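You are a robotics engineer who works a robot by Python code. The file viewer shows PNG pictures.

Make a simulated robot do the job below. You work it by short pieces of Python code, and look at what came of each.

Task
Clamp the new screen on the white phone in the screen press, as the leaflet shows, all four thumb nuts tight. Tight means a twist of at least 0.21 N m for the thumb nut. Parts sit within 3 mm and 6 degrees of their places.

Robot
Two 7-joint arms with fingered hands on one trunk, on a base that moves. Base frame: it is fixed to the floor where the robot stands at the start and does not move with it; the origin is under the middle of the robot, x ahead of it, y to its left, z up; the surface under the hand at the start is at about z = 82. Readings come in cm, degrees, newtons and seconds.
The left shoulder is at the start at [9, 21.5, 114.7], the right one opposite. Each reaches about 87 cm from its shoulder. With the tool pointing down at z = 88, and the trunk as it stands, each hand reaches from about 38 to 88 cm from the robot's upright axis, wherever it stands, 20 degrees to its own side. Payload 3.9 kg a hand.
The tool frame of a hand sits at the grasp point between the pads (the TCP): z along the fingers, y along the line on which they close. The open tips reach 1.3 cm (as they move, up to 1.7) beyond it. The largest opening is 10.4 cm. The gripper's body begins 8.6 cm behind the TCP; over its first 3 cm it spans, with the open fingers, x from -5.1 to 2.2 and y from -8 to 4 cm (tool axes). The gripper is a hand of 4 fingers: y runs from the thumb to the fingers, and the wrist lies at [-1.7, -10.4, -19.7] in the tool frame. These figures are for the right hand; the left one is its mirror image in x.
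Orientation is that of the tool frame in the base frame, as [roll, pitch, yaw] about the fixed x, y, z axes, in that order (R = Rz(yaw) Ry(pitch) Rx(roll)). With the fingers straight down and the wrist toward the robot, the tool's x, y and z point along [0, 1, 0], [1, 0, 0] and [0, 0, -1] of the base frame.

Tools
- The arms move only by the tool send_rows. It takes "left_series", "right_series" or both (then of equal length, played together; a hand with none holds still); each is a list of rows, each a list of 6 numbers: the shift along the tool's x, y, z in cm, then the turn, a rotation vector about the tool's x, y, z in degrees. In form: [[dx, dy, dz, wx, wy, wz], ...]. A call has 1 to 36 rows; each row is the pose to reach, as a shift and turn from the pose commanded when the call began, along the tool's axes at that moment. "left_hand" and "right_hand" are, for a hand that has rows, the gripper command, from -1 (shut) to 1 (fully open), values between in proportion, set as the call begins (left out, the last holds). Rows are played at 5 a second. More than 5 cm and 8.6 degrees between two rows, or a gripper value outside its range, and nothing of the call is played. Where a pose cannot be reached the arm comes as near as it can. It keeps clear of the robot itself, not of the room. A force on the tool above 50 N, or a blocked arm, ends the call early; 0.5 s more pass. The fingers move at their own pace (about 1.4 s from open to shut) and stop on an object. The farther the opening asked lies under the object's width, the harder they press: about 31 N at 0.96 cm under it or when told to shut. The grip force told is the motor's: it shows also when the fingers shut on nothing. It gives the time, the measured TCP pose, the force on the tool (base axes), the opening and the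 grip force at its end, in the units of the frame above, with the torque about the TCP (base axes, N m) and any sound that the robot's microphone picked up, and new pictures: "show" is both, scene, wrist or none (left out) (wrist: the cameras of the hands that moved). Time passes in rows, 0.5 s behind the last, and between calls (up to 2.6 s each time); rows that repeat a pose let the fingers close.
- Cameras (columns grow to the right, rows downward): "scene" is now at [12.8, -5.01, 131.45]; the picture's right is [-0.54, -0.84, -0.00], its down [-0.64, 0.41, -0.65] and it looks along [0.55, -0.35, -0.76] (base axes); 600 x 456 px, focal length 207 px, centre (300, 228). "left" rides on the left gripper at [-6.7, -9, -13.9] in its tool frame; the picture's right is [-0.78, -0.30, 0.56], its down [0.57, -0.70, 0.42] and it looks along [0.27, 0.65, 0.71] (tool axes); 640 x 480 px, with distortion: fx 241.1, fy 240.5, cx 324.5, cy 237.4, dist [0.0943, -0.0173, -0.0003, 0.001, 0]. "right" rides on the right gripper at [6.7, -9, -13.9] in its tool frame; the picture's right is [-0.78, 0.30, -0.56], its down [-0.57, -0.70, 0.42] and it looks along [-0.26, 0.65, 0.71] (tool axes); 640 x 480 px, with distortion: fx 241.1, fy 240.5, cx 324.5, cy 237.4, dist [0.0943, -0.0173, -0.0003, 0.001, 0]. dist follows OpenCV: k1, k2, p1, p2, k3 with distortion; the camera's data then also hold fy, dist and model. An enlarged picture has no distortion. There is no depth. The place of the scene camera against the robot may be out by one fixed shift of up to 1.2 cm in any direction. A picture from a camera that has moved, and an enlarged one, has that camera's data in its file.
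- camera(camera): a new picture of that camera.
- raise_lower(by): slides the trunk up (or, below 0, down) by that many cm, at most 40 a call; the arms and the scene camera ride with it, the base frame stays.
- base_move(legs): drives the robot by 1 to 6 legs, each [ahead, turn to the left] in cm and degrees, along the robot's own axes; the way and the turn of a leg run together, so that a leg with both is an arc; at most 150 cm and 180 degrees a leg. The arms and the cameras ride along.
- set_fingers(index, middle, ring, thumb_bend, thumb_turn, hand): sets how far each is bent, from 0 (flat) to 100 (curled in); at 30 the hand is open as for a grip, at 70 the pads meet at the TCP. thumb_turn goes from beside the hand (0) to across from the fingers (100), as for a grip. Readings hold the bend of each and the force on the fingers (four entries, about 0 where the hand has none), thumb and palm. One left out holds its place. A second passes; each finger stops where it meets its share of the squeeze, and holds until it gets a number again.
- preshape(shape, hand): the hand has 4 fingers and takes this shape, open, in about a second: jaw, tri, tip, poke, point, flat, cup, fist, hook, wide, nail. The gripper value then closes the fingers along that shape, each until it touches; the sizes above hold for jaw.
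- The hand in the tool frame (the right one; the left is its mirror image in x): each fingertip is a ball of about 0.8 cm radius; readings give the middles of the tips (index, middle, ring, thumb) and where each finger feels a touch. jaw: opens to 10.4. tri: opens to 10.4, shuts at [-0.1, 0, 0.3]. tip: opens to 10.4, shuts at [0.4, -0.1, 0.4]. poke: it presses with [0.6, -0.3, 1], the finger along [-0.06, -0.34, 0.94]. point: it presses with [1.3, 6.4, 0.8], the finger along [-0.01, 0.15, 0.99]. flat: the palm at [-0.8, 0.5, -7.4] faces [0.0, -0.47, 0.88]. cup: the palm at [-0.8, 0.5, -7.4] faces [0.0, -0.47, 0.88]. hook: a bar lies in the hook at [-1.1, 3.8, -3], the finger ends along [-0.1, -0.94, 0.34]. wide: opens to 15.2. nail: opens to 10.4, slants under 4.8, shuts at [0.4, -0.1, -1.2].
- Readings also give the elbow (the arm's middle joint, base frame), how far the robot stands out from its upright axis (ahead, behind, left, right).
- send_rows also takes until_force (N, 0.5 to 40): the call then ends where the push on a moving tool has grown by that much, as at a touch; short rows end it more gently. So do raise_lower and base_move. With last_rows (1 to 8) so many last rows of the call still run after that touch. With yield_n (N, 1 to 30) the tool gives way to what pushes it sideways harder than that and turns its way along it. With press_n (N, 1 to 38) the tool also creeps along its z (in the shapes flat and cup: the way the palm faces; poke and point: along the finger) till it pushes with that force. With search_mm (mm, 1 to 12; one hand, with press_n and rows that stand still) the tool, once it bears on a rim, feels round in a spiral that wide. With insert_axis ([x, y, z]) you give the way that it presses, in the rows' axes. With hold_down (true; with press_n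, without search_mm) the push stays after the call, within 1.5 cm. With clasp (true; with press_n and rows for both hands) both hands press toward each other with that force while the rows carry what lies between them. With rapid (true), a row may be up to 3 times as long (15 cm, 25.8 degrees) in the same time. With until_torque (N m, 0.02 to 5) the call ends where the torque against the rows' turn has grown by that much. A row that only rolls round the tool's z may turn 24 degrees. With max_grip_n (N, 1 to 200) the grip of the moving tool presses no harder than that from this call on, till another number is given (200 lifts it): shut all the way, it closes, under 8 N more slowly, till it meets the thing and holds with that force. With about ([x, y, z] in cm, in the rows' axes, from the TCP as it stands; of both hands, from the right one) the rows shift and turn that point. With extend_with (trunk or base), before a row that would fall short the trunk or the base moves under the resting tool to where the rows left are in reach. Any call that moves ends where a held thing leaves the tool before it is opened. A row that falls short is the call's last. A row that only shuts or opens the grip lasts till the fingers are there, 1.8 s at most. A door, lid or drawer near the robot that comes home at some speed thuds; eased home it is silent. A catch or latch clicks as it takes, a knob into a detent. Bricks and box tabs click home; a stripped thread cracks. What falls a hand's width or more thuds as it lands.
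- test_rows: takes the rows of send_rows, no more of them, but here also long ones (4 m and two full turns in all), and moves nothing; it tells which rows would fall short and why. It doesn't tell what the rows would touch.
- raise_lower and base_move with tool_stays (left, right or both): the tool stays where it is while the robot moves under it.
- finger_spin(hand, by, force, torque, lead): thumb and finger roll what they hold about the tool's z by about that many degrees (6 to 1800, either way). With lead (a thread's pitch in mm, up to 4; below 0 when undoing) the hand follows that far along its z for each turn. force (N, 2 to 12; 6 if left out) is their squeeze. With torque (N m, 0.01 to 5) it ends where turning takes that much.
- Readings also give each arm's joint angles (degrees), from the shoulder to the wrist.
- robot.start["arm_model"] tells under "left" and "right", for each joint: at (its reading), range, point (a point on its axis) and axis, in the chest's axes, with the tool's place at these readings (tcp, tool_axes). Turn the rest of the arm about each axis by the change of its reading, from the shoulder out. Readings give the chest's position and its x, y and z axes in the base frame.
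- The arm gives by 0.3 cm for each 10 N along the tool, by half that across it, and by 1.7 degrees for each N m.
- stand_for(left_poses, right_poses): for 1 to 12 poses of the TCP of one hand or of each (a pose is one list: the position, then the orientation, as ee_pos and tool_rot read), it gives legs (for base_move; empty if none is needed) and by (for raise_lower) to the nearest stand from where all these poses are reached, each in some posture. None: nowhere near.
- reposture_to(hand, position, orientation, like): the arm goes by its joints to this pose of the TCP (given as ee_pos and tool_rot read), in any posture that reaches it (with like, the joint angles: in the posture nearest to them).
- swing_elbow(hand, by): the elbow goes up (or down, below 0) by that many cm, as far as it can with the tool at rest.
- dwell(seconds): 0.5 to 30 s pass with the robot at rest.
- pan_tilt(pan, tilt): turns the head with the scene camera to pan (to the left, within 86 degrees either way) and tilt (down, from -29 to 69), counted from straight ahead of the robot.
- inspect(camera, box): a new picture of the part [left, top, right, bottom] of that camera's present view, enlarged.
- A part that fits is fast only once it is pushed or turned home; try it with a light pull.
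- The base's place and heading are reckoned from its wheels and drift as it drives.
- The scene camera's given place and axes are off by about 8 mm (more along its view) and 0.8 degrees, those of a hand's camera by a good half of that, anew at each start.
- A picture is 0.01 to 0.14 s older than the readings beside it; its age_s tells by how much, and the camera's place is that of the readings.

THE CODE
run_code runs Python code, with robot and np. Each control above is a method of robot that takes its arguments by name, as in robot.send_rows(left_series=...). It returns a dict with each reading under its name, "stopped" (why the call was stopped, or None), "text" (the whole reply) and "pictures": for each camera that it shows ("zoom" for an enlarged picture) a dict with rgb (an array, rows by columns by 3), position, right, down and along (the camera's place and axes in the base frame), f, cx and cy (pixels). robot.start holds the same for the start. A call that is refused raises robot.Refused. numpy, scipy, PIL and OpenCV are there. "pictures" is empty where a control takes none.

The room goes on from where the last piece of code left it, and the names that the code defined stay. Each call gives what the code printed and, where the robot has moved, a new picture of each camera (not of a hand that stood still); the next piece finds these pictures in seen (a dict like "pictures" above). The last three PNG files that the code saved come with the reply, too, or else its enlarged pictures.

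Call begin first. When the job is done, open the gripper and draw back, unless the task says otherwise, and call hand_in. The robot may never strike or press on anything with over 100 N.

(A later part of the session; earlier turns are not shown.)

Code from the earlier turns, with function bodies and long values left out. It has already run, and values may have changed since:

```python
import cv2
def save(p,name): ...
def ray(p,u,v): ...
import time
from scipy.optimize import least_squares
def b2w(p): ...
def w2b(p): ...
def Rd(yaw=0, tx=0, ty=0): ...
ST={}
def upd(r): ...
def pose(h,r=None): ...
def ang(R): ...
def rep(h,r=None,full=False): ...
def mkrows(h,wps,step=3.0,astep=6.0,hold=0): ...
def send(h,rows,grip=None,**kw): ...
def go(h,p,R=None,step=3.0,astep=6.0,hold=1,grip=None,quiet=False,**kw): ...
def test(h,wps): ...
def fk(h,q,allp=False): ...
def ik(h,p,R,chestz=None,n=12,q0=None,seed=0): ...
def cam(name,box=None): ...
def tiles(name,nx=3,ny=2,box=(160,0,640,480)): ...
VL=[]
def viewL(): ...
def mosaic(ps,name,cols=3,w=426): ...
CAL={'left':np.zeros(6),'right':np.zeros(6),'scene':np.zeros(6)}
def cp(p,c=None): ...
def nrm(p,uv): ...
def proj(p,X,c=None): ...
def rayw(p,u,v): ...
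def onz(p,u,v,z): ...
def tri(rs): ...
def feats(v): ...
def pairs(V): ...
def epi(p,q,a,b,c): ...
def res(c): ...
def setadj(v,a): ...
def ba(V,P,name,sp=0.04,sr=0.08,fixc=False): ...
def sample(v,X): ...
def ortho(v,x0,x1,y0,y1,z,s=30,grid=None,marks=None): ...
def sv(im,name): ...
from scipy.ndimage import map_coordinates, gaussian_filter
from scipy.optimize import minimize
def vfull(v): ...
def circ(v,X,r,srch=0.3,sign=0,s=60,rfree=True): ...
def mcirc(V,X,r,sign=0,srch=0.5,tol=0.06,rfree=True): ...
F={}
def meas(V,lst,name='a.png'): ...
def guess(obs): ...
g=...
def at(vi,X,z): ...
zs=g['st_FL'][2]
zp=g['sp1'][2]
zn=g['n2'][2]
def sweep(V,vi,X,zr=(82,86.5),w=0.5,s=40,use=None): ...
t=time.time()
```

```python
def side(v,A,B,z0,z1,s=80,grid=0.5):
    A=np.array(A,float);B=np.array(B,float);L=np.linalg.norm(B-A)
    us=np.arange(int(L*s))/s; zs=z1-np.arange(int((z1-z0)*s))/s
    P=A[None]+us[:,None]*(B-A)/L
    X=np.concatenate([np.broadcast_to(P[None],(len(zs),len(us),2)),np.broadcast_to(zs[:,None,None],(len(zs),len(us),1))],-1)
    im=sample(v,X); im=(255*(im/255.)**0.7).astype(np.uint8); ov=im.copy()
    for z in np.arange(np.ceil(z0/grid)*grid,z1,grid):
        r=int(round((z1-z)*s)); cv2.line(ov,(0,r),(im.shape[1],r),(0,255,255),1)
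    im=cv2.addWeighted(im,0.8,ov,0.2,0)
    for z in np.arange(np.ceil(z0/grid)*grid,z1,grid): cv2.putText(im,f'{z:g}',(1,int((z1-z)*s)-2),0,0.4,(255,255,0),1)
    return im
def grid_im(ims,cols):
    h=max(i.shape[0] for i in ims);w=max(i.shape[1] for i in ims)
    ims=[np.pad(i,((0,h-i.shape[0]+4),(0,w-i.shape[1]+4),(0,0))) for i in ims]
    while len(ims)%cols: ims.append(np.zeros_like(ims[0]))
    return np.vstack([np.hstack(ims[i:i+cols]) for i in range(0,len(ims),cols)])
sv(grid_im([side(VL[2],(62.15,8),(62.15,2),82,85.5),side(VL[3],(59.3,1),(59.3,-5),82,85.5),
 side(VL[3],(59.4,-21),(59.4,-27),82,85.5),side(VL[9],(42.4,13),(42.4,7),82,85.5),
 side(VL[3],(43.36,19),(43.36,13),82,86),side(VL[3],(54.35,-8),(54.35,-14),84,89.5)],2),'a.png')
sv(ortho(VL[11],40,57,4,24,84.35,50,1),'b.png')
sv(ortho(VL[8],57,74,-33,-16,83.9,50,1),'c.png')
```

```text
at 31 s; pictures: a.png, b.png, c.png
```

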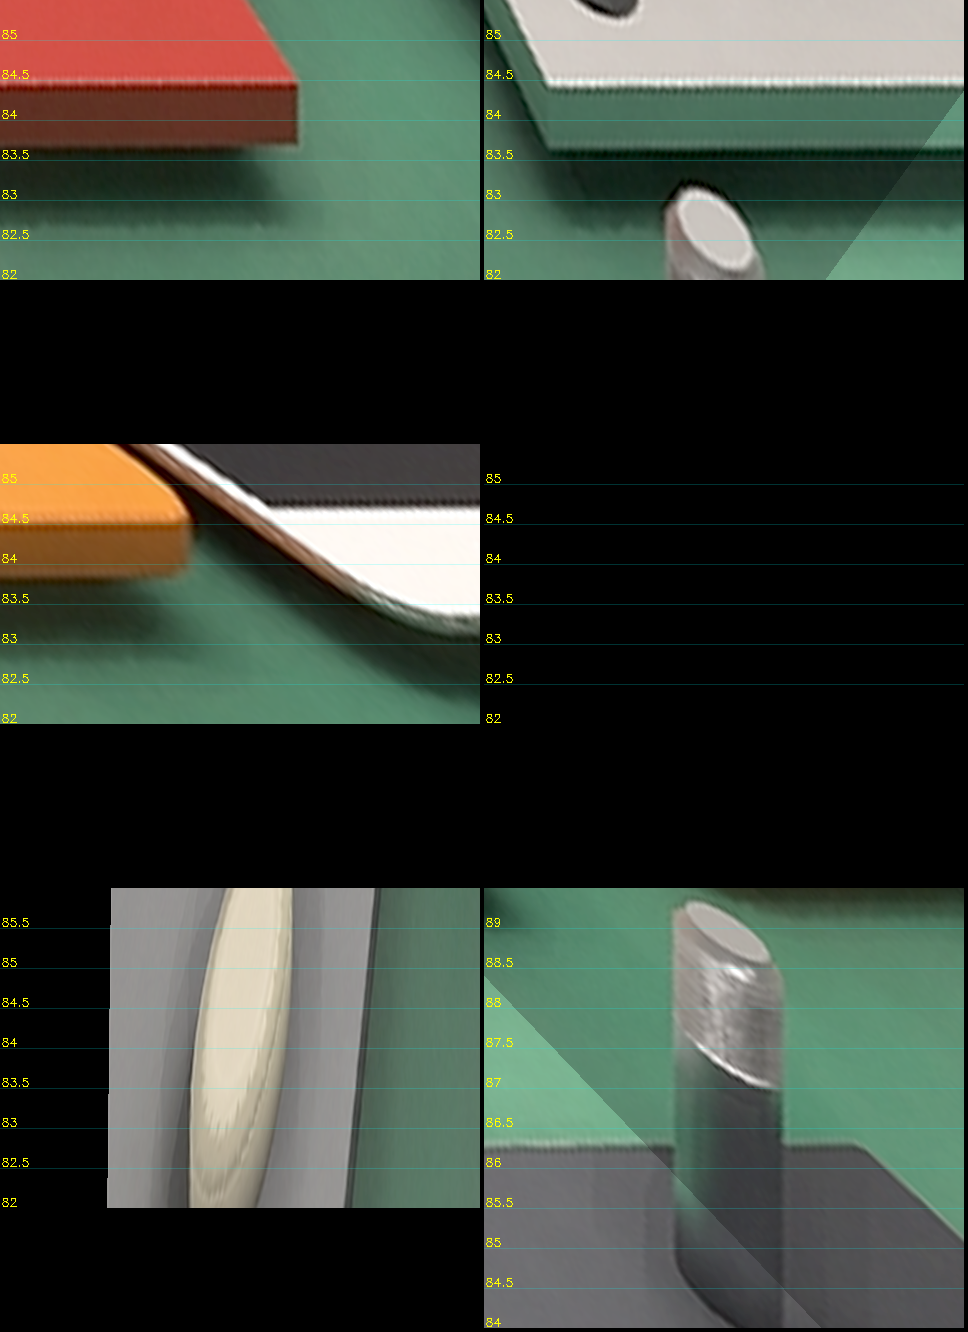

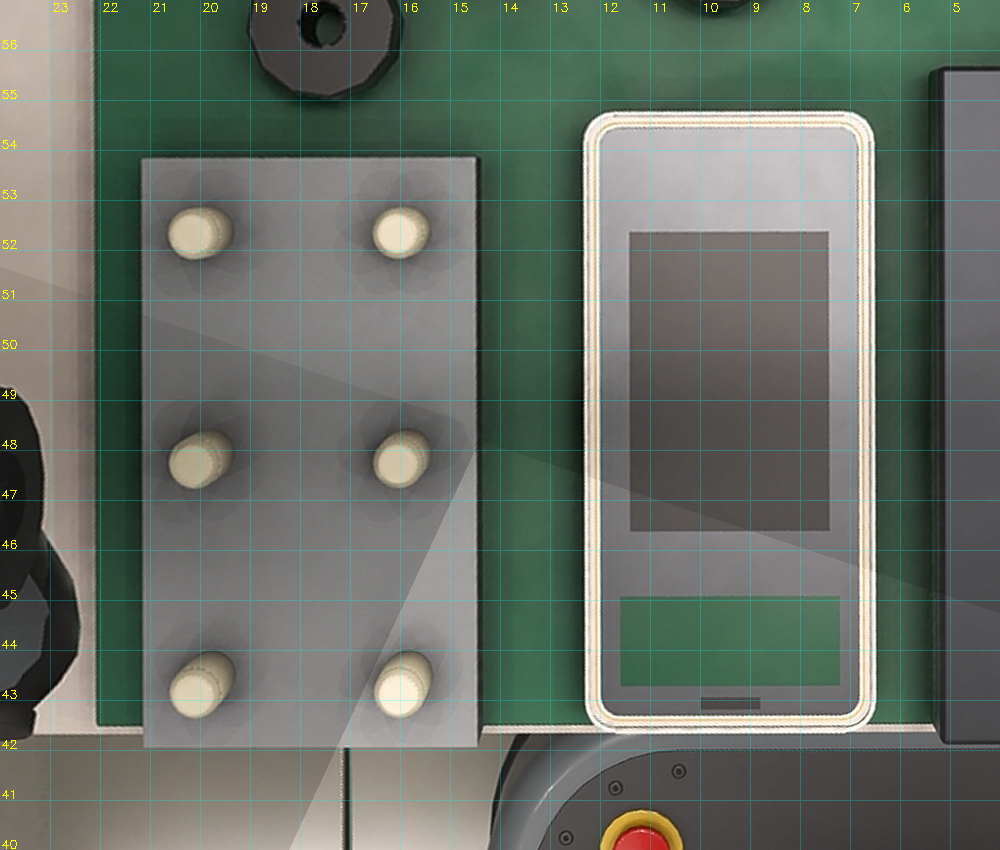

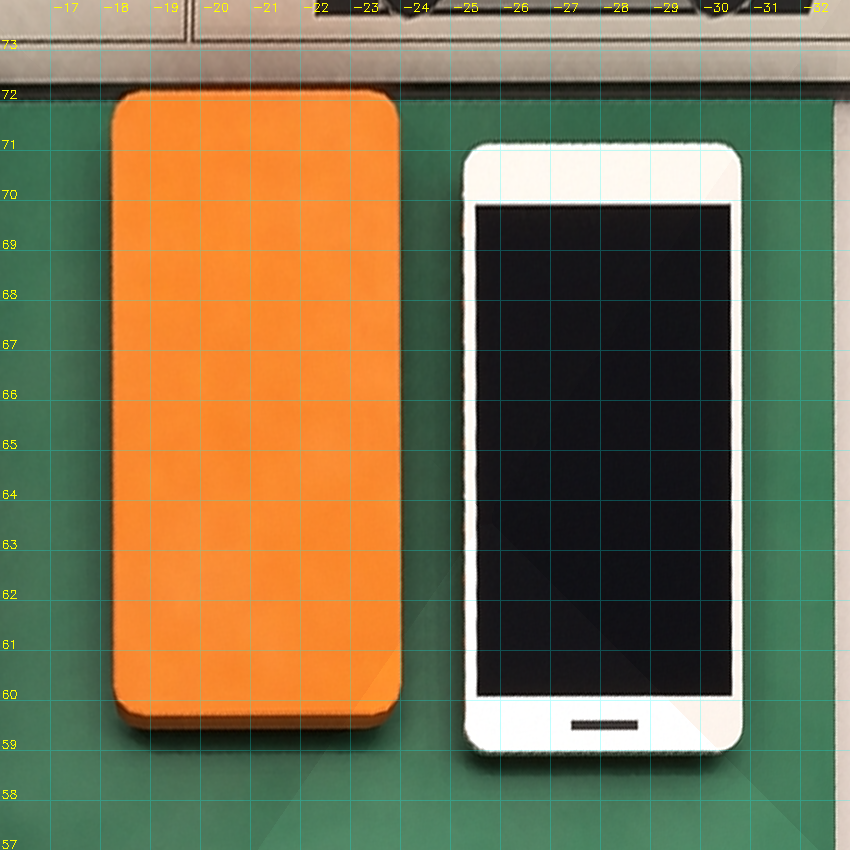

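```python
go('left',(52,8,100),Rd(0))
Z=[0.,0,0,0,0,0]
def grip(h,g,n=3,**kw): return send(h,[Z]*n,g,**kw)
TAB={}
ims=[]
for sh in ['tri','tip','nail']:
    upd(robot.preshape(shape=sh,hand='left')); TAB['left',sh]=[]
    print(sh)
    for gv in [1,0.8,0.6,0.4,0.2,0,-0.2,-0.4,-0.6,-0.7,-0.8,-0.9]:
        grip('left',gv,4); TAB['left',sh].append((gv,ST['left_opening'],np.array(ST['left_fingertips'])))
        print(gv,ST['left_opening'],ST['left_fingertips'],ST['left_bend'])
        if gv in(0.2,-0.7): ims.append(cam('left',[200,160,440,380]))
mosaic(ims,'a.png',2)
```

```text
left: p=[ 52.16   7.94 100.08] ang=[-0.   0.1 -0.3] F=[ 0.65  0.27 -0.2 ] T=[-0.01 -0.02  0.01] open=10.36 grip=0.0
   left joints allow a turn about the tool's z of: [40.0, -320.0]
tri
1 10.36 [[-1.22, 5.86, 0.4], [1.14, 6.1, 0.37], [2.98, -0.72, -5.47], [0.03, -5.93, 0.14]] [30.0, 30.0, 95.0, 30.0, 98.0]
0.8 9.25 [[-1.26, 5.43, 0.43], [1.17, 5.36, 0.35], [2.98, -0.72, -5.47], [0.01, -5.57, 0.33]] [34.0, 34.0, 95.0, 34.0, 98.0]
0.6 8.4 [[-1.08, 4.85, 0.38], [1.15, 5.05, 0.47], [2.98, -0.72, -5.47], [-0.06, -5.03, 0.27]] [38.0, 38.0, 95.0, 38.0, 98.0]
0.4 7.46 [[-1.11, 4.43, 0.36], [1.07, 4.36, 0.38], [2.98, -0.72, -5.47], [0.03, -4.52, 0.29]] [42.0, 42.0, 95.0, 41.0, 99.0]
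0.2 6.33 [[-1.03, 3.86, 0.41], [1.11, 3.83, 0.45], [2.98, -0.72, -5.47], [-0.05, -4.07, 0.28]] [46.0, 46.0, 95.0, 46.0, 99.0]
0 5.18 [[-1.02, 3.47, 0.39], [1.08, 3.38, 0.36], [2.9, -0.83, -5.41], [-0.06, -3.52, 0.37]] [50.0, 50.0, 95.0, 51.0, 100.0]
-0.2 4.2 [[-0.86, 2.89, 0.42], [1.19, 2.85, 0.34], [2.98, -0.77, -5.42], [0.02, -2.96, 0.22]] [54.0, 54.0, 95.0, 54.0, 100.0]
-0.4 3.06 [[-0.94, 2.26, 0.42], [1.09, 2.35, 0.35], [2.98, -0.77, -5.42], [0.02, -2.37, 0.27]] [58.0, 58.0, 95.0, 58.0, 100.0]
-0.6 1.76 [[-0.78, 1.82, 0.35], [1.11, 1.81, 0.42], [2.98, -0.77, -5.42], [-0.02, -1.88, 0.33]] [62.0, 62.0, 95.0, 64.0, 100.0]
-0.7 1.75 [[-0.8, 1.58, 0.32], [1.11, 1.54, 0.33], [2.98, -0.77, -5.42], [0.01, -1.7, 0.29]] [64.0, 64.0, 95.0, 63.0, 100.0]
-0.8 1.09 [[-0.82, 1.17, 0.37], [1.13, 1.26, 0.45], [2.98, -0.66, -5.48], [0.01, -1.36, 0.22]] [67.0, 67.0, 95.0, 65.0, 100.0]
-0.9 0.52 [[-0.77, 1.16, 0.46], [1.07, 1.04, 0.3], [3.04, -0.77, -5.42], [-0.05, -1.11, 0.34]] [67.0, 69.0, 95.0, 68.0, 100.0]
tip
1 9.42 [[-1.2, 5.69, 0.47], [1.08, -0.42, -4.61], [3.04, -0.77, -5.42], [-0.01, -6.04, 0.11]] [32.0, 93.0, 95.0, 36.0, 98.0]
0.8 9.6 [[-1.2, 5.46, 0.5], [1.08, -0.42, -4.61], [3.04, -0.77, -5.42], [-0.03, -5.52, 0.29]] [34.0, 93.0, 95.0, 32.0, 98.0]
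0.6 8.33 [[-1.11, 4.82, 0.44], [1.08, -0.42, -4.61], [3.04, -0.77, -5.42], [0.05, -5.07, 0.31]] [39.0, 93.0, 95.0, 37.0, 99.0]
0.4 7.32 [[-1.05, 4.25, 0.4], [1.08, -0.42, -4.56], [3.03, -0.69, -5.34], [0.02, -4.51, 0.28]] [43.0, 93.0, 95.0, 41.0, 99.0]
0.2 6.37 [[-0.95, 3.86, 0.39], [1.05, -0.39, -4.52], [2.97, -0.67, -5.35], [0.0, -3.99, 0.3]] [47.0, 93.0, 95.0, 45.0, 99.0]
0 5.25 [[-1.08, 3.21, 0.37], [1.06, -0.32, -4.48], [2.97, -0.67, -5.35], [0.04, -3.5, 0.32]] [50.0, 93.0, 95.0, 49.0, 100.0]
-0.2 4.17 [[-0.88, 2.83, 0.35], [1.12, -0.28, -4.61], [2.97, -0.67, -5.35], [-0.01, -2.94, 0.38]] [54.0, 93.0, 95.0, 54.0, 100.0]
-0.4 3.09 [[-0.89, 2.25, 0.42], [1.12, -0.28, -4.61], [2.97, -0.67, -5.35], [-0.05, -2.46, 0.27]] [59.0, 93.0, 95.0, 59.0, 100.0]
-0.6 1.7 [[-0.82, 1.81, 0.47], [1.07, -0.33, -4.48], [2.97, -0.67, -5.35], [0.05, -1.86, 0.23]] [62.0, 93.0, 95.0, 63.0, 100.0]
-0.7 1.65 [[-0.78, 1.54, 0.42], [1.07, -0.33, -4.48], [2.97, -0.67, -5.35], [-0.02, -1.63, 0.31]] [65.0, 93.0, 95.0, 64.0, 100.0]
-0.8 0.93 [[-0.78, 1.21, 0.39], [1.1, -0.27, -4.61], [2.97, -0.67, -5.35], [0.04, -1.3, 0.31]] [66.0, 93.0, 95.0, 66.0, 100.0]
-0.9 0.61 [[-0.83, 1.0, 0.33], [1.09, -0.39, -4.44], [2.97, -0.67, -5.35], [0.05, -1.14, 0.27]] [68.0, 93.0, 95.0, 68.0, 100.0]
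nail
1 9.54 [[-1.23, 5.78, 0.29], [1.09, -0.39, -4.44], [2.97, -0.67, -5.35], [0.04, -5.95, 0.17]] [31.0, 93.0, 95.0, 37.0, 98.0]
0.8 9.3 [[-1.22, 5.44, 0.49], [1.05, -0.45, -4.6], [2.97, -0.67, -5.35], [0.02, -5.48, 0.28]] [34.0, 93.0, 95.0, 35.0, 98.0]
0.6 8.33 [[-1.14, 4.84, 0.4], [1.05, -0.45, -4.6], [2.97, -0.67, -5.35], [-0.02, -5.08, 0.34]] [39.0, 93.0, 95.0, 38.0, 99.0]
0.4 7.21 [[-1.07, 4.33, 0.38], [1.05, -0.45, -4.6], [2.97, -0.67, -5.35], [-0.01, -4.48, 0.32]] [43.0, 93.0, 95.0, 41.0, 99.0]
0.2 6.58 [[-0.83, 2.45, -0.29], [1.11, -0.33, -5.15], [3.08, -0.7, -6.0], [-0.17, -2.67, -0.21]] [61.0, 97.0, 99.0, 50.0, 100.0]
0 5.2 [[-0.97, 3.27, -0.89], [1.08, -0.34, -4.59], [3.02, -0.75, -5.41], [0.01, -3.48, -1.01]] [57.0, 93.0, 95.0, 40.0, 100.0]
-0.2 4.12 [[-0.99, 2.71, -1.18], [1.08, -0.34, -4.59], [3.02, -0.75, -5.41], [-0.13, -3.01, -1.27]] [64.0, 93.0, 95.0, 42.0, 100.0]
-0.4 3.07 [[-0.87, 2.17, -1.13], [1.08, -0.34, -4.59], [3.02, -0.75, -5.41], [-0.05, -2.38, -1.33]] [70.0, 93.0, 95.0, 50.0, 100.0]
-0.6 1.99 [[-0.87, 1.7, -1.2], [1.17, -0.38, -4.67], [3.02, -0.75, -5.41], [-0.11, -1.84, -1.3]] [72.0, 93.0, 95.0, 50.0, 100.0]
-0.7 1.4 [[-0.86, 1.38, -1.15], [1.07, -0.36, -4.64], [3.02, -0.75, -5.41], [-0.15, -1.59, -1.29]] [73.0, 93.0, 95.0, 50.0, 100.0]
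-0.8 0.88 [[-0.81, 1.18, -1.3], [1.06, -0.39, -4.55], [3.02, -0.75, -5.41], [-0.11, -1.33, -1.29]] [74.0, 93.0, 95.0, 50.0, 100.0]
-0.9 0.48 [[-0.74, 0.94, -1.24], [1.14, -0.41, -4.54], [3.02, -0.75, -5.41], [0.0, -1.15, -1.28]] [74.0, 93.0, 95.0, 51.0, 100.0]
at 82 s; pictures: scene, left, a.png
```

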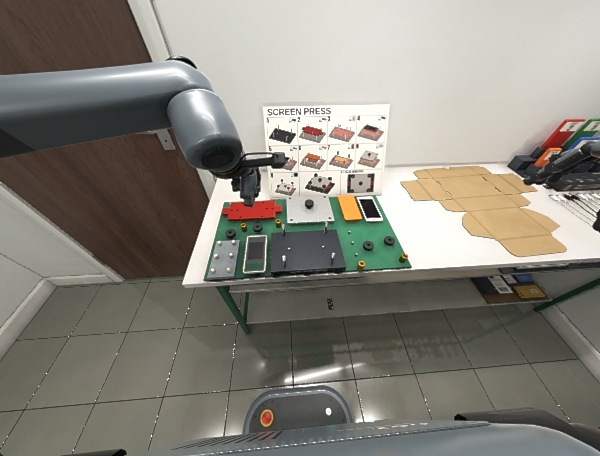

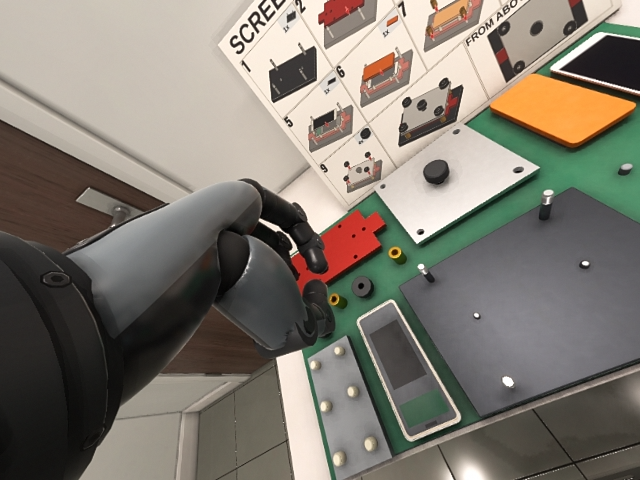

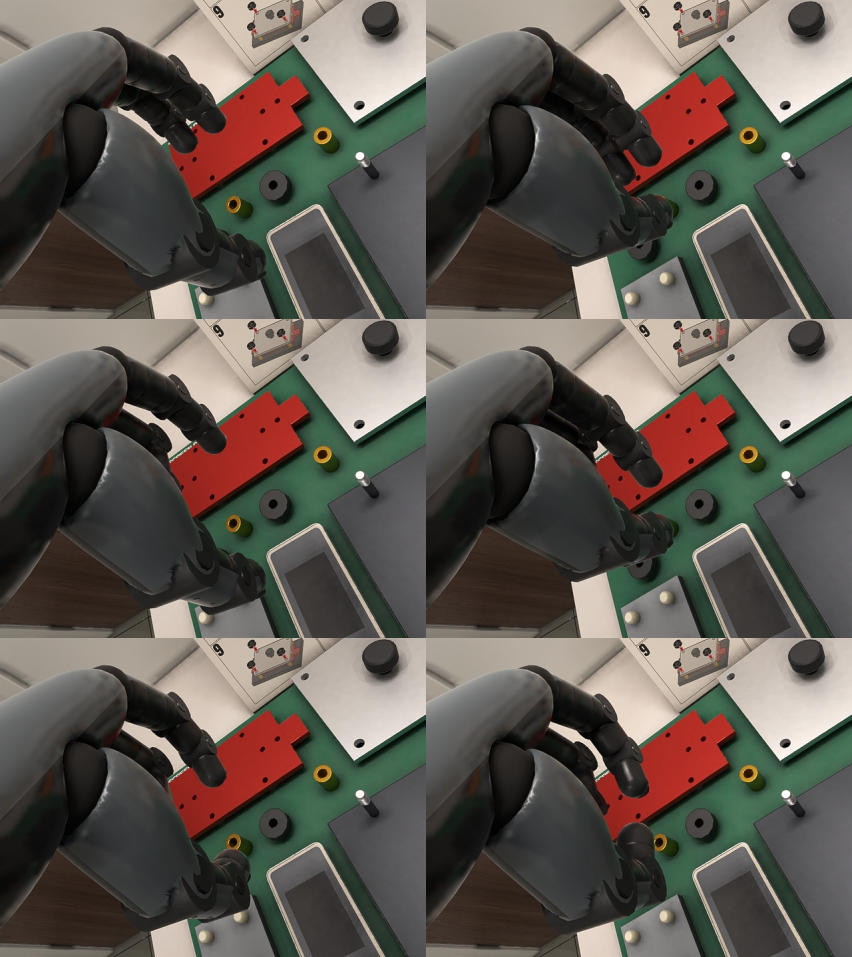

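```python
upd(robot.preshape(shape='tri',hand='left'))
go('left',(50,30,104),Rd(0))
VR=[]
def viewR():
    upd(robot.dwell(seconds=0.5))
    VR.append(dict(full=cam('right'),tiles=tiles('right',2,3,(0,0,440,480))))
for p,a in [((52,-34,100),(0,0,0)),((54,-30,98),(30,-10,0)),((52,-18,99),(20,10,0)),((50,-8,99),(50,0,0))]:
    tt=test('right',[(p,Rd(*a))]); print(tt.split('\n')[0])
    go('right',p,Rd(*a)); viewR(); print(ST['right_joint angles'],b2w(ST['right_elbow']))
mosaic([v['full'] for v in VR],'a.png',2,600)
```

```text
left: p=[ 49.92  29.95 104.06] ang=[-0.2  0.1  0.2] F=[ 0.75 -0.23  0.1 ] T=[-0.01 -0.03 -0.01] open=9.9 grip=0.1
   left joints allow a turn about the tool's z of: [10.0, -330.0]
every row is in reach
right: p=[ 52.21 -34.09 100.  ] ang=[-0.1  0.   0. ] F=[-0.28 -0.12  0.  ] T=[-0.01  0.03  0.02] open=10.41 grip=0.1
   right joints allow a turn about the tool's z of: [130.0, -210.0]
[-1.6, 99.3, 8.1, 129.0, 75.7, -61.5, 46.1] [  9.75 -50.55 116.77]
every row is in reach
right: p=[ 53.78 -29.88  97.96] ang=[ 30.2 -10.1  -0. ] F=[-0.72 -0.09 -0.2 ] T=[-0.    0.03 -0.04] open=10.41 grip=0.2
   right joints allow a turn about the tool's z of: [140.0, -190.0]
[1.4, 89.0, 4.5, 126.2, 86.2, -48.7, 8.9] [ 10.34 -51.05 111.54]
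every row is in reach
right: p=[ 52.16 -18.06  99.08] ang=[20.08  9.8  -0.2 ] F=[ 1.09 -1.06  0.6 ] T=[-0.    0.03 -0.02] open=10.41 grip=0.1
   right joints allow a turn about the tool's z of: [160.0, -200.0]
[48.4, 72.6, -33.1, 128.2, 74.1, -84.1, 41.4] [ 23.56 -46.96 109.63]
every row is in reach
right: p=[49.86 -7.99 98.99] ang=[50.1 -0.1  0.4] F=[0.38 0.38 0.4 ] T=[ 0.03  0.02 -0.01] open=10.41 grip=0.0
   right joints allow a turn about the tool's z of: [140.0, -200.0]
[48.2, 64.3, -34.5, 131.8, 75.4, -72.7, 21.7] [ 25.7  -44.95 106.98]
at 95 s; pictures: scene, right, left, a.png
```

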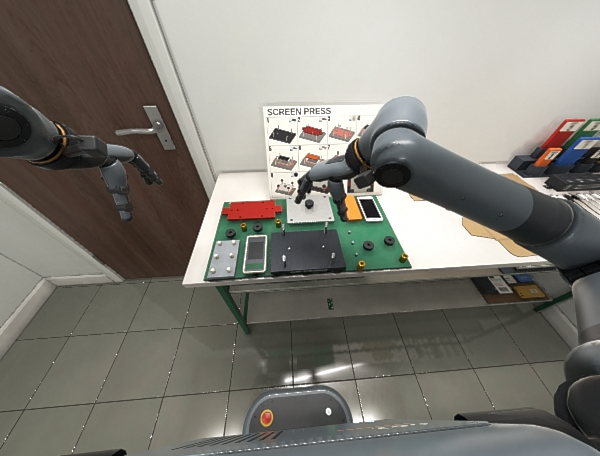

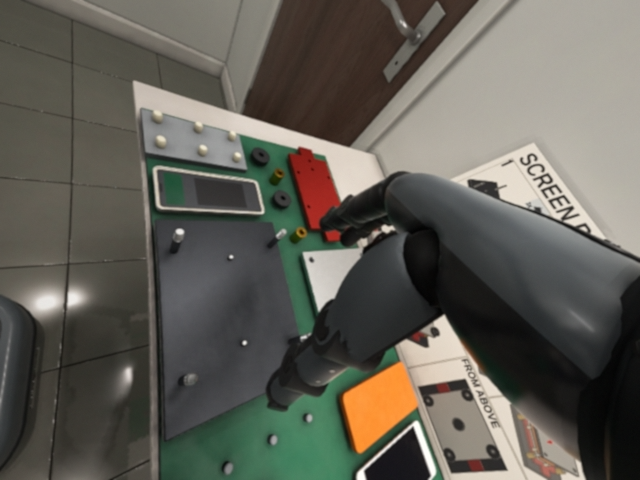

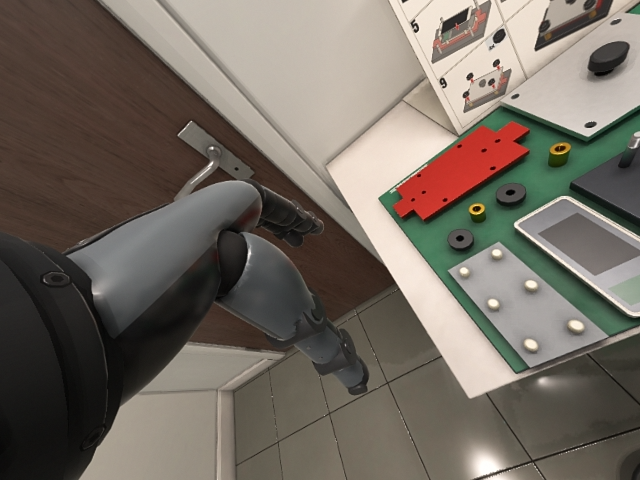

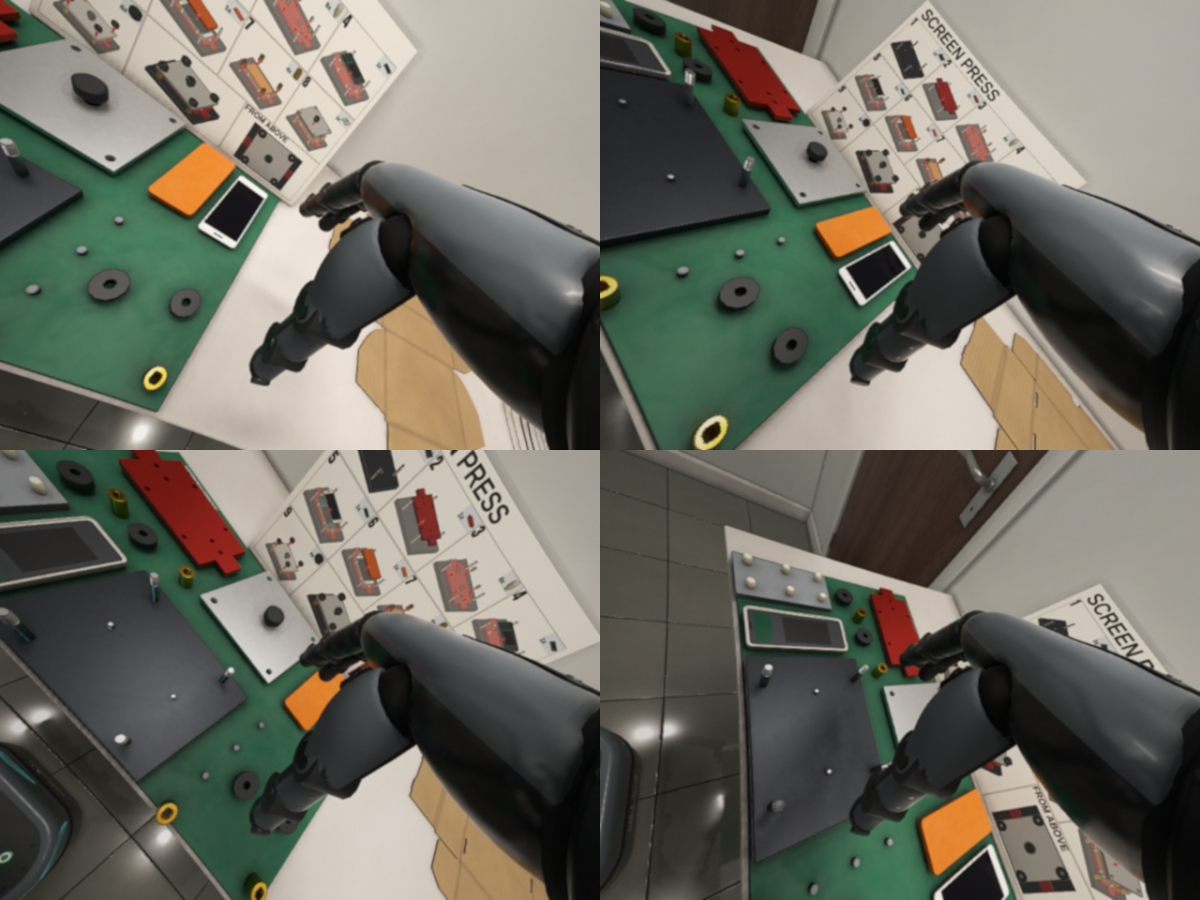

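```python
for p,a in [((49,2,98),(85,10,0)),((53,-6,99),(10,15,0)),((54,-16,99),(-20,0,0)),((58,-24,99),(70,0,0)),((54,-32,98),(10,20,0))]:
    tt=test('right',[(p,Rd(*a))]); print(tt.split('\n')[0])
    go('right',p,Rd(*a),quiet=True); viewR(); print(ST['right_joint angles'],b2w(ST['right_elbow']))
mosaic([v['full'] for v in VR[4:]],'a.png',3)
VS=[dict(full=cam('scene'),tiles=tiles('scene',3,3,(195,95,420,290)))]
VA=VL+VR+VS
PA=pairs(VA); print(len(PA),[(i,j,len(a)) for i,j,a,b in PA if j>=12])
```

```text
every row is in reach
[66.4, 42.6, -46.9, 113.2, 87.2, -83.7, -6.3] [ 34.71 -34.57 107.57]
every row is in reach
[67.1, 51.7, -49.5, 118.1, 68.9, -95.9, 63.0] [ 32.91 -37.96 110.09]
every row is in reach
[57.4, 65.7, -49.1, 131.3, 50.7, -99.4, 89.2] [ 27.42 -44.25 110.13]
every row is in reach
[50.0, 72.6, -31.1, 101.2, 107.2, -75.8, -33.5] [ 23.92 -47.   110.91]
every row is in reach
[50.7, 85.6, -39.1, 112.6, 87.7, -82.4, 29.8] [ 19.78 -48.99 115.05]
211 [(0, 12, 90), (0, 13, 175), (0, 14, 118), (0, 15, 22), (0, 16, 37), (0, 17, 111), (0, 18, 107), (0, 19, 45), (0, 20, 33), (0, 21, 235), (1, 12, 19), (1, 13, 40), (1, 14, 40), (1, 15, 11), (1, 16, 33), (1, 17, 64), (1, 18, 36), (1, 20, 11), (1, 21, 54), (2, 12, 158), (2, 13, 331), (2, 14, 152), (2, 16, 26), (2, 17, 105), (2, 18, 169), (2, 19, 26), (2, 20, 114), (2, 21, 391), (3, 12, 154), (3, 13, 260), (3, 14, 126), (3, 15, 12), (3, 16, 27), (3, 17, 60), (3, 18, 203), (3, 19, 16), (3, 20, 73), (3, 21, 356), (4, 12, 177), (4, 13, 248), (4, 14, 125), (4, 15, 28), (4, 16, 26), (4, 17, 89), (4, 18, 141), (4, 19, 52), (4, 20, 123), (4, 21, 283), (5, 12, 35), (5, 13, 70), (5, 14, 66), (5, 15, 13), (5, 16, 18), (5, 17, 74), (5, 18, 66), (5, 19, 21), (5, 20, 10), (5, 21, 79), (6, 13, 21), (6, 14, 15), (6, 15, 22), (6, 16, 23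), (6, 17, 37), (6, 18, 11), (6, 19, 20), (6, 21, 31), (7, 12, 13), (7, 13, 25), (7, 14, 30), (7, 15, 9), (7, 16, 31), (7, 17, 69), (7, 18, 29), (7, 19, 9), (7, 20, 13), (7, 21, 60), (8, 12, 108), (8, 13, 82), (8, 14, 68), (8, 15, 15), (8, 16, 11), (8, 17, 50), (8, 18, 126), (8, 19, 51), (8, 20, 107), (8, 21, 145), (9, 12, 103), (9, 13, 48), (9, 14, 36), (9, 15, 13), (9, 16, 10), (9, 17, 17), (9, 18, 88), (9, 19, 36), (9, 20, 52), (9, 21, 110), (10, 12, 86), (10, 13, 41), (10, 14, 13), (10, 15, 9), (10, 17, 13), (10, 18, 85), (10, 19, 12), (10, 20, 44), (10, 21, 106), (11, 14, 11), (11, 16, 19), (11, 17, 22), (12, 13, 175), (12, 14, 180), (12, 15, 29), (12, 16, 37), (12, 17, 98), (12, 18, 582), (12, 19, 61), (12, 20, 351), (12, 21, 265), (13, 14, 312), (13, 15, 43), (13, 16, 18), (13, 17, 171), (13, 18, 206), (13, 19, 65), (13, 20, 81), (13, 21, 364), (14, 15, 32), (14, 16, 41), (14, 17, 294), (14, 18, 252), (14, 19, 26), (14, 20, 60), (14, 21, 169), (15, 16, 30), (15, 17, 13), (15, 18, 16), (15, 19, 20), (15, 20, 14), (15, 21, 30), (16, 17, 30), (16, 18, 15), (16, 19, 18), (16, 21, 24), (17, 18, 112), (17, 19, 31), (17, 20, 33), (17, 21, 107), (18, 19, 37), (18, 20, 291), (18, 21, 296), (19, 20, 50), (19, 21, 40), (20, 21, 144)]
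at 110 s; pictures: scene, right, a.png
```

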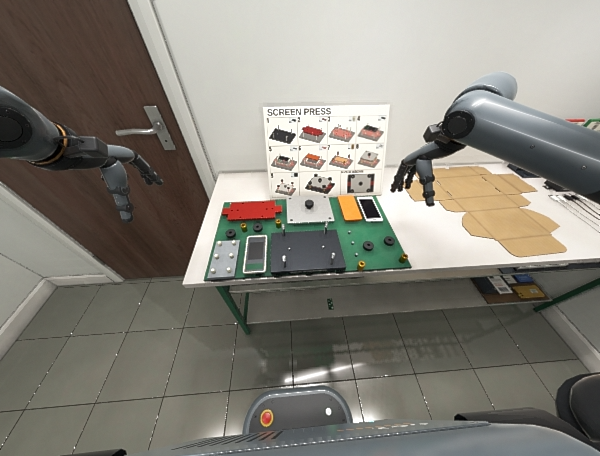

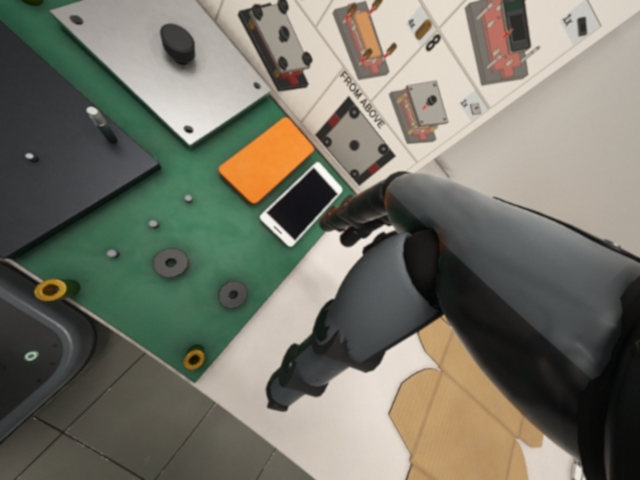

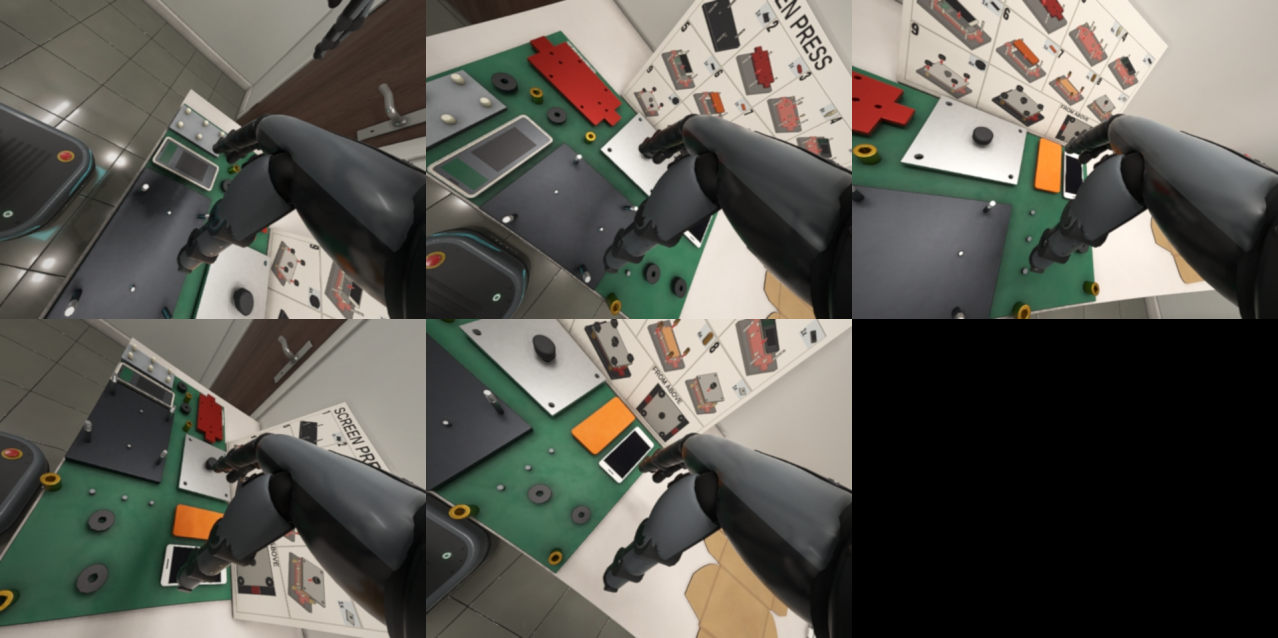

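```python
from scipy.sparse import lil_matrix
rs=np.random.RandomState(0)
PS=[]
for i,j,a,b in PA:
    k=rs.permutation(len(a))[:50]; PS.append((i,j,a[k],b[k]))
names=['left','right','scene']
def ba2(V,P,obs=None,sp=0.05,sr=0.08,fs=0.5,nfev=25):
    n=len(V); pts=sorted(set(o[1] for o in obs)) if obs else []
    x0=np.r_[np.concatenate([CAL[k] for k in names]),np.concatenate([v['full'].get('adj',np.zeros(6)) for v in V]),np.concatenate([F[k] for k in pts]) if pts else []]
    Pd=[(i,j,np.c_[a,np.ones(len(a))]/np.linalg.norm(np.c_[a,np.ones(len(a))],axis=1)[:,None],np.c_[b,np.ones(len(b))]/np.linalg.norm(np.c_[b,np.ones(len(b))],axis=1)[:,None]) for i,j,a,b in P]
    ni=[names.index(v['full']['name']) for v in V]
    def f(x):
        for k,nm in enumerate(names): CAL[nm]=x[6*k:6*k+6].copy()
        for i,v in enumerate(V): v['full']['adj']=x[18+6*i:24+6*i].copy()
        C=[cp(v['full']) for v in V]; E=[]
        for i,j,a,b in Pd:
            d1=a@C[i][1].T; d2=b@C[j][1].T; t=C[j][0]-C[i][0]; t=t/np.linalg.norm(t)
            K=np.array([[0,-t[2],t[1]],[t[2],0,-t[0]],[-t[1],t[0],0]]); n1=d1@K.T; n2=d2@K.T
            E.append((n1*d2).sum(1)/np.sqrt((n1**2).sum(1)+(n2**2).sum(1))*1000/fs)
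        e=np.concatenate(E); e=np.sign(e)*np.sqrt(np.log1p(e**2))*0.6
        eo=[]
        for i,k,nn in (obs or []):
            Y=(x[18+6*n+3*pts.index(k):][:3]-C[i][0])@C[i][1]; eo+=list((Y[:2]/Y[2]-nn)*1000/fs)
        eo=np.array(eo); eo=np.sign(eo)*np.sqrt(np.log1p(eo**2))*1.5
        A=x[18:18+6*n].reshape(n,6)
        return np.r_[e,eo,(A/[sp,sp,sp,sr,sr,sr]).ravel(),x[:18]/np.r_[[0.6]*12,[1.5]*6]]
    s=least_squares(f,x0,max_nfev=nfev); f(s.x)
    for i,v in enumerate(V): setadj(v,s.x[18+6*i:24+6*i])
    for k in pts: F[k]=s.x[18+6*n+3*pts.index(k):][:3].copy()
    print(CAL); return s
t=time.time(); s=ba2(VA,PS,fs=3,nfev=8); s=ba2(VA,PS,nfev=12); print(time.time()-t)
print(s.x[18:].reshape(-1,6))
```

```text
{'left': array([-0.08,  0.04, -0.66,  0.12,  0.57,  0.04]), 'right': array([ 0.46, -0.2 ,  0.79, -0.21,  0.2 ,  0.25]), 'scene': array([-0.55,  0.31, -0.18,  0.43,  0.24, -0.15])}
{'left': array([-0.11,  0.02, -0.7 ,  0.16,  0.58,  0.1 ]), 'right': array([ 0.49, -0.2 ,  0.77, -0.19,  0.19,  0.3 ]), 'scene': array([-0.51,  0.3 , -0.2 ,  0.46,  0.21, -0.1 ])}
21.61551594734192
[[ 0.02  0.02 -0.08 -0.02  0.08 -0.04]
 [ 0.05  0.06 -0.05  0.05 -0.04  0.04]
 [-0.02 -0.04  0.02  0.   -0.02  0.02]
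 [-0.01  0.06  0.03  0.07 -0.02 -0.01]
 [ 0.01 -0.07  0.03 -0.01 -0.01  0.03]
 [-0.05  0.01 -0.02  0.08  0.07 -0.  ]
 [ 0.09  0.02  0.07 -0.   -0.18 -0.05]
 [ 0.    0.05  0.08  0.05 -0.03  0.04]
 [-0.03  0.02 -0.04  0.01  0.07  0.01]
 [-0.04  0.02 -0.01  0.    0.05  0.02]
 [-0.04 -0.03  0.03 -0.05 -0.03 -0.02]
 [-0.04 -0.01 -0.04 -0.07  0.02 -0.  ]
 [ 0.04 -0.01  0.05 -0.01  0.01 -0.  ]
 [ 0.    0.03  0.   -0.04  0.02  0.09]
 [-0.03  0.04 -0.04  0.02  0.05  0.01]
 [ 0.03 -0.04 -0.    0.02 -0.01 -0.  ]
 [-0.02 -0.04 -0.   -0.07 -0.01  0.01]
 [ 0.1  -0.06 -0.03 -0.07  0.06 -0.08]
 [-0.02  0.01  0.05 -0.06 -0.08 -0.02]
 [-0.04 -0.06 -0.01  0.08  0.02 -0.01]
 [-0.    0.02 -0.03  0.01 -0.03 -0.01]
 [-0.    0.   -0.   -0.   -0.   -0.  ]]
at 110 s; pictures: none, as the robot has not moved
```

```python
VV=VL+VR
lst=[(k,F[k],.31,1) for k in F if k[0]=='r']+[(k,F[k],.47,1) for k in F if k.startswith('th_')]+[(k,F[k],.3,-1) for k in F if k.startswith('st_')]+[(k,F[k],.2,-1) for k in F if k.startswith('dw_')]+[(k,F[k],.8,-1) for k in F if k.startswith('sp')]+[(k,F[k],.425,1) for k in ['n1','n2','n3','n4']]+[('knob',F['knob'],1.3,0)]
for n,X,r,sg in lst:
    X,rr,k,im=mcirc(VV,X,r,sg,srch=0.2); F[n]=X; print(n,X,None if rr is None else round(rr,3),k)
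rows=[]
for n,X in dict(pg1=(52.33,19.9),pg2=(52.33,15.95),pg3=(47.8,19.9),pg4=(47.8,15.95),pg5=(43.35,19.9),pg6=(43.35,15.95)).items():
    X,rr,k,im=mcirc(VV,list(X)+[85.0],0.36,-1,srch=0.25); F[n]=X; print(n,X,rr,k); rows.append(im)
sv(np.vstack(rows),'a.png')
def rect(v,c,L,W,yaw,z,srch=0.3,s=60,show=False,rc=0.8,cols=None):
    # edges of a rectangle (L along yaw direction) at height z: returns for 4 sides offset and slope
    u=np.array([np.cos(np.radians(yaw)),np.sin(np.radians(yaw))]); w=np.array([-u[1],u[0]]); out=[]
    o=cp(vfull(v))[0]
    for n,t,h,l in [(u,w,L/2,W/2),(-u,-w,L/2,W/2),(w,-u,W/2,L/2),(-w,u,W/2,L/2)]:
        ts=np.arange(-l+rc,l-rc,0.05); ds=np.arange(-srch,srch,1/s)
        P=np.array(c[:2])+ts[:,None,None]*t+(h+ds)[None,:,None]*n
        im=sample(v,np.concatenate([P,np.full(P.shape[:2]+(1,),z)],-1)).astype(float)
        ok=(im.sum(2)>0).all(1)
        g=np.linalg.norm(np.gradient(gaussian_filter(np.sqrt(im),(2,1,0)),axis=1),axis=2); g[~ok]=0
        best=(0,0,0)
        for sl in np.arange(-0.04,0.0401,0.002):
            idx=np.arange(len(ds))[None]+(sl*ts*s)[:,None]
            val=np.sqrt(map_coordinates(g,[np.broadcast_to(np.arange(len(ts))[:,None],idx.shape),idx],order=1)).mean(0)
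            if val.max()>best[0]: best=(val.max(),ds[val.argmax()],sl)
        far=(np.array(c[:2])+h*n-o[:2])@n>0
        out.append((round(best[0],2),round(h+best[1],3),round(-np.degrees(best[2]),2),'far' if far else 'near'))
    return out
for nm,c,L,W,z,vs in [('phone',(48.6,9.42),12.4,5.8,84.35,[0,1,2,11,15,17]),('screen',(65.07,-28.06),12.15,5.55,83.9,[8,9,12,13,19,20]),('pad',(65.65,-21.1),12.4,5.7,84.3,[8,12,13,18,20]),('red',(66.38,11.84),8.45,15.3,84.4,[0,1,2,6,11,14])]:
    print(nm)
    for vi in vs: print('  ',vi,[tuple(float(y) if not isinstance(y,str) else y for y in x) for x in rect(VV[vi],c,L,W,0,z)])
```

```text
rh_FL [69.79 15.42 84.55] 0.309 13
rh_FR [69.8   8.42 84.55] 0.308 16
rh_NL [62.92 15.42 84.55] 0.308 13
rh_NR [62.92  8.42 84.54] 0.312 16
rh_L [66.35 18.66 84.55] 0.307 12
rh_R [66.36  5.18 84.53] 0.31 17
rd_L [66.35 16.71 84.56] 0.307 12
rd_R [66.36  7.12 84.54] 0.31 15
th_NL [60.49 -0.97 84.52] 0.466 17
th_NR [ 60.51 -13.37  84.5 ] 0.465 15
th_FL [71.29 -0.96 84.51] 0.465 20
th_FR [ 71.3  -13.36  84.5 ] 0.46 17
st_FL [54.29  1.55 89.08] 0.303 16
st_FR [ 54.31 -10.85  89.04] 0.307 12
st_NL [43.5   1.54 89.06] 0.302 10
st_NR [ 43.51 -10.85  89.04] 0.306 9
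dw_L [48.89  0.16 85.16] 0.208 15
dw_R [48.9  -9.44 85.13] 0.208 14
sp1 [58.46 13.84 85.39] 0.812 12
sp2 [59.46  3.21 85.36] 0.81 15
sp3 [ 42.42 -18.66  85.33] 0.805 6
sp4 [ 44.01 -30.99  85.3 ] 0.798 5
n1 [56.53 17.64 84.58] 0.418 12
n2 [58.4   9.66 84.55] 0.423 17
n3 [ 49.05 -22.7   84.48] 0.438 10
n4 [ 50.43 -29.46  84.46] 0.436 11
knob [65.93 -7.18 87.12] 1.289 15
pg1 [52.37 20.03 85.25] 0.39991210205031746 10
pg2 [52.39 16.05 85.24] 0.39536552155513793 13
pg3 [47.88 20.03 85.27] 0.4009176757310634 10
pg4 [47.87 16.04 85.26] 0.40224577820737595 10
pg5 [43.4  20.05 85.25] 0.398805892478388 6
pg6 [43.4  16.01 85.27] 0.3934770852587399 10
phone
   0 [(1.94, 6.25, -0.0, 'far'), (2.47, 6.233, -0.0, 'far'), (1.9, 3.067, -0.0, 'far'), (1.88, 2.783, -0.0, 'near')]
   1 [(2.03, 6.233, -0.0, 'far'), (0.89, 6.25, -0.0, 'far'), (2.23, 3.0, -0.0, 'near'), (1.54, 2.833, -0.0, 'far')]
   2 [(1.98, 6.25, -0.0, 'far'), (0.0, 6.2, -0.0, 'far'), (1.32, 2.983, -0.0, 'near'), (1.15, 2.85, -0.0, 'far')]
   11 [(1.95, 6.2, -0.0, 'far'), (1.82, 5.933, -0.0, 'far'), (2.2, 3.033, -0.0, 'far'), (2.03, 2.8, -0.0, 'far')]
   15 [(1.17, 6.283, -0.0, 'far'), (1.47, 6.25, -0.0, 'near'), (1.2, 2.717, -0.0, 'far'), (1.21, 2.7, -0.0, 'near')]
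   17 [(1.48, 6.233, -0.0, 'far'), (1.73, 6.267, -0.0, 'far'), (1.56, 3.117, -0.0, 'far'), (1.56, 2.75, -0.0, 'near')]
screen
   8 [(1.76, 6.042, -0.0, 'far'), (1.87, 6.125, -0.0, 'near'), (2.17, 2.658, -0.0, 'near'), (1.97, 2.658, -0.0, 'far')]
   9 [(1.48, 6.075, -0.0, 'far'), (1.68, 6.125, -0.0, 'near'), (1.86, 2.642, -0.0, 'near'), (1.63, 2.675, -0.0, 'far')]
   12 [(1.11, 6.058, -0.0, 'far'), (1.42, 6.158, -0.0, 'near'), (1.52, 2.658, -0.0, 'far'), (1.41, 2.658, -0.0, 'far')]
   13 [(1.05, 6.058, -0.0, 'far'), (1.38, 6.142, -0.0, 'near'), (1.49, 2.642, -0.0, 'far'), (1.48, 2.675, -0.0, 'far')]
   19 [(0.67, 6.042, -1.03, 'far'), (1.45, 6.175, -0.0, 'near'), (0.93, 2.925, -0.0, 'far'), (1.24, 2.658, -0.0, 'far')]
   20 [(1.22, 6.042, -0.0, 'far'), (1.56, 6.192, -0.0, 'near'), (1.56, 2.658, -0.0, 'far'), (1.43, 2.658, -0.0, 'far')]
pad
   8 [(1.63, 6.233, -0.0, 'far'), (1.55, 6.133, -0.0, 'near'), (1.38, 2.967, -0.0, 'far'), (1.42, 2.717, 0.11, 'far')]
   12 [(0.57, 6.217, -0.0, 'far'), (1.13, 6.133, -0.0, 'near'), (1.05, 3.05, -0.0, 'far'), (1.11, 2.667, 0.11, 'near')]
   13 [(0.51, 6.2, 0.57, 'far'), (1.07, 6.117, -0.0, 'near'), (0.93, 3.067, 0.11, 'far'), (1.08, 2.667, 0.23, 'near')]
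   18 [(0.95, 6.217, -0.0, 'far'), (1.12, 6.133, -0.0, 'near'), (1.04, 2.95, -0.0, 'near'), (0.94, 2.767, -0.0, 'far')]
   20 [(1.18, 6.2, -0.0, 'far'), (1.15, 6.167, -0.0, 'near'), (1.04, 3.05, -0.0, 'far'), (1.14, 2.667, -0.0, 'near')]
red
   0 [(1.02, 4.292, -0.0, 'far'), (1.42, 4.125, -0.0, 'near'), (0.55, 7.733, 0.8, 'far'), (0.87, 7.533, -0.0, 'near')]
   1 [(1.0, 4.308, -0.23, 'far'), (1.74, 4.142, -0.0, 'near'), (0.81, 7.733, 0.34, 'far'), (0.89, 7.583, -0.0, 'far')]
   2 [(1.03, 4.325, -0.0, 'far'), (1.72, 4.125, -0.0, 'near'), (0.89, 7.683, 0.23, 'near'), (0.72, 7.617, -0.11, 'far')]
   6 [(0.99, 4.325, -0.46, 'far'), (1.2, 4.158, -0.0, 'near'), (0.76, 7.783, -0.0, 'far'), (1.06, 7.45, -0.0, 'near')]
   11 [(0.9, 4.292, -0.0, 'far'), (1.75, 4.175, -0.0, 'near'), (0.83, 7.75, 0.23, 'far'), (1.03, 7.55, -0.0, 'far')]
   14 [(0.89, 4.242, -0.0, 'far'), (0.83, 4.158, -0.0, 'near'), (0.59, 7.833, -0.46, 'far'), (0.66, 7.467, -0.0, 'near')]
at 110 s; pictures: a.png
```

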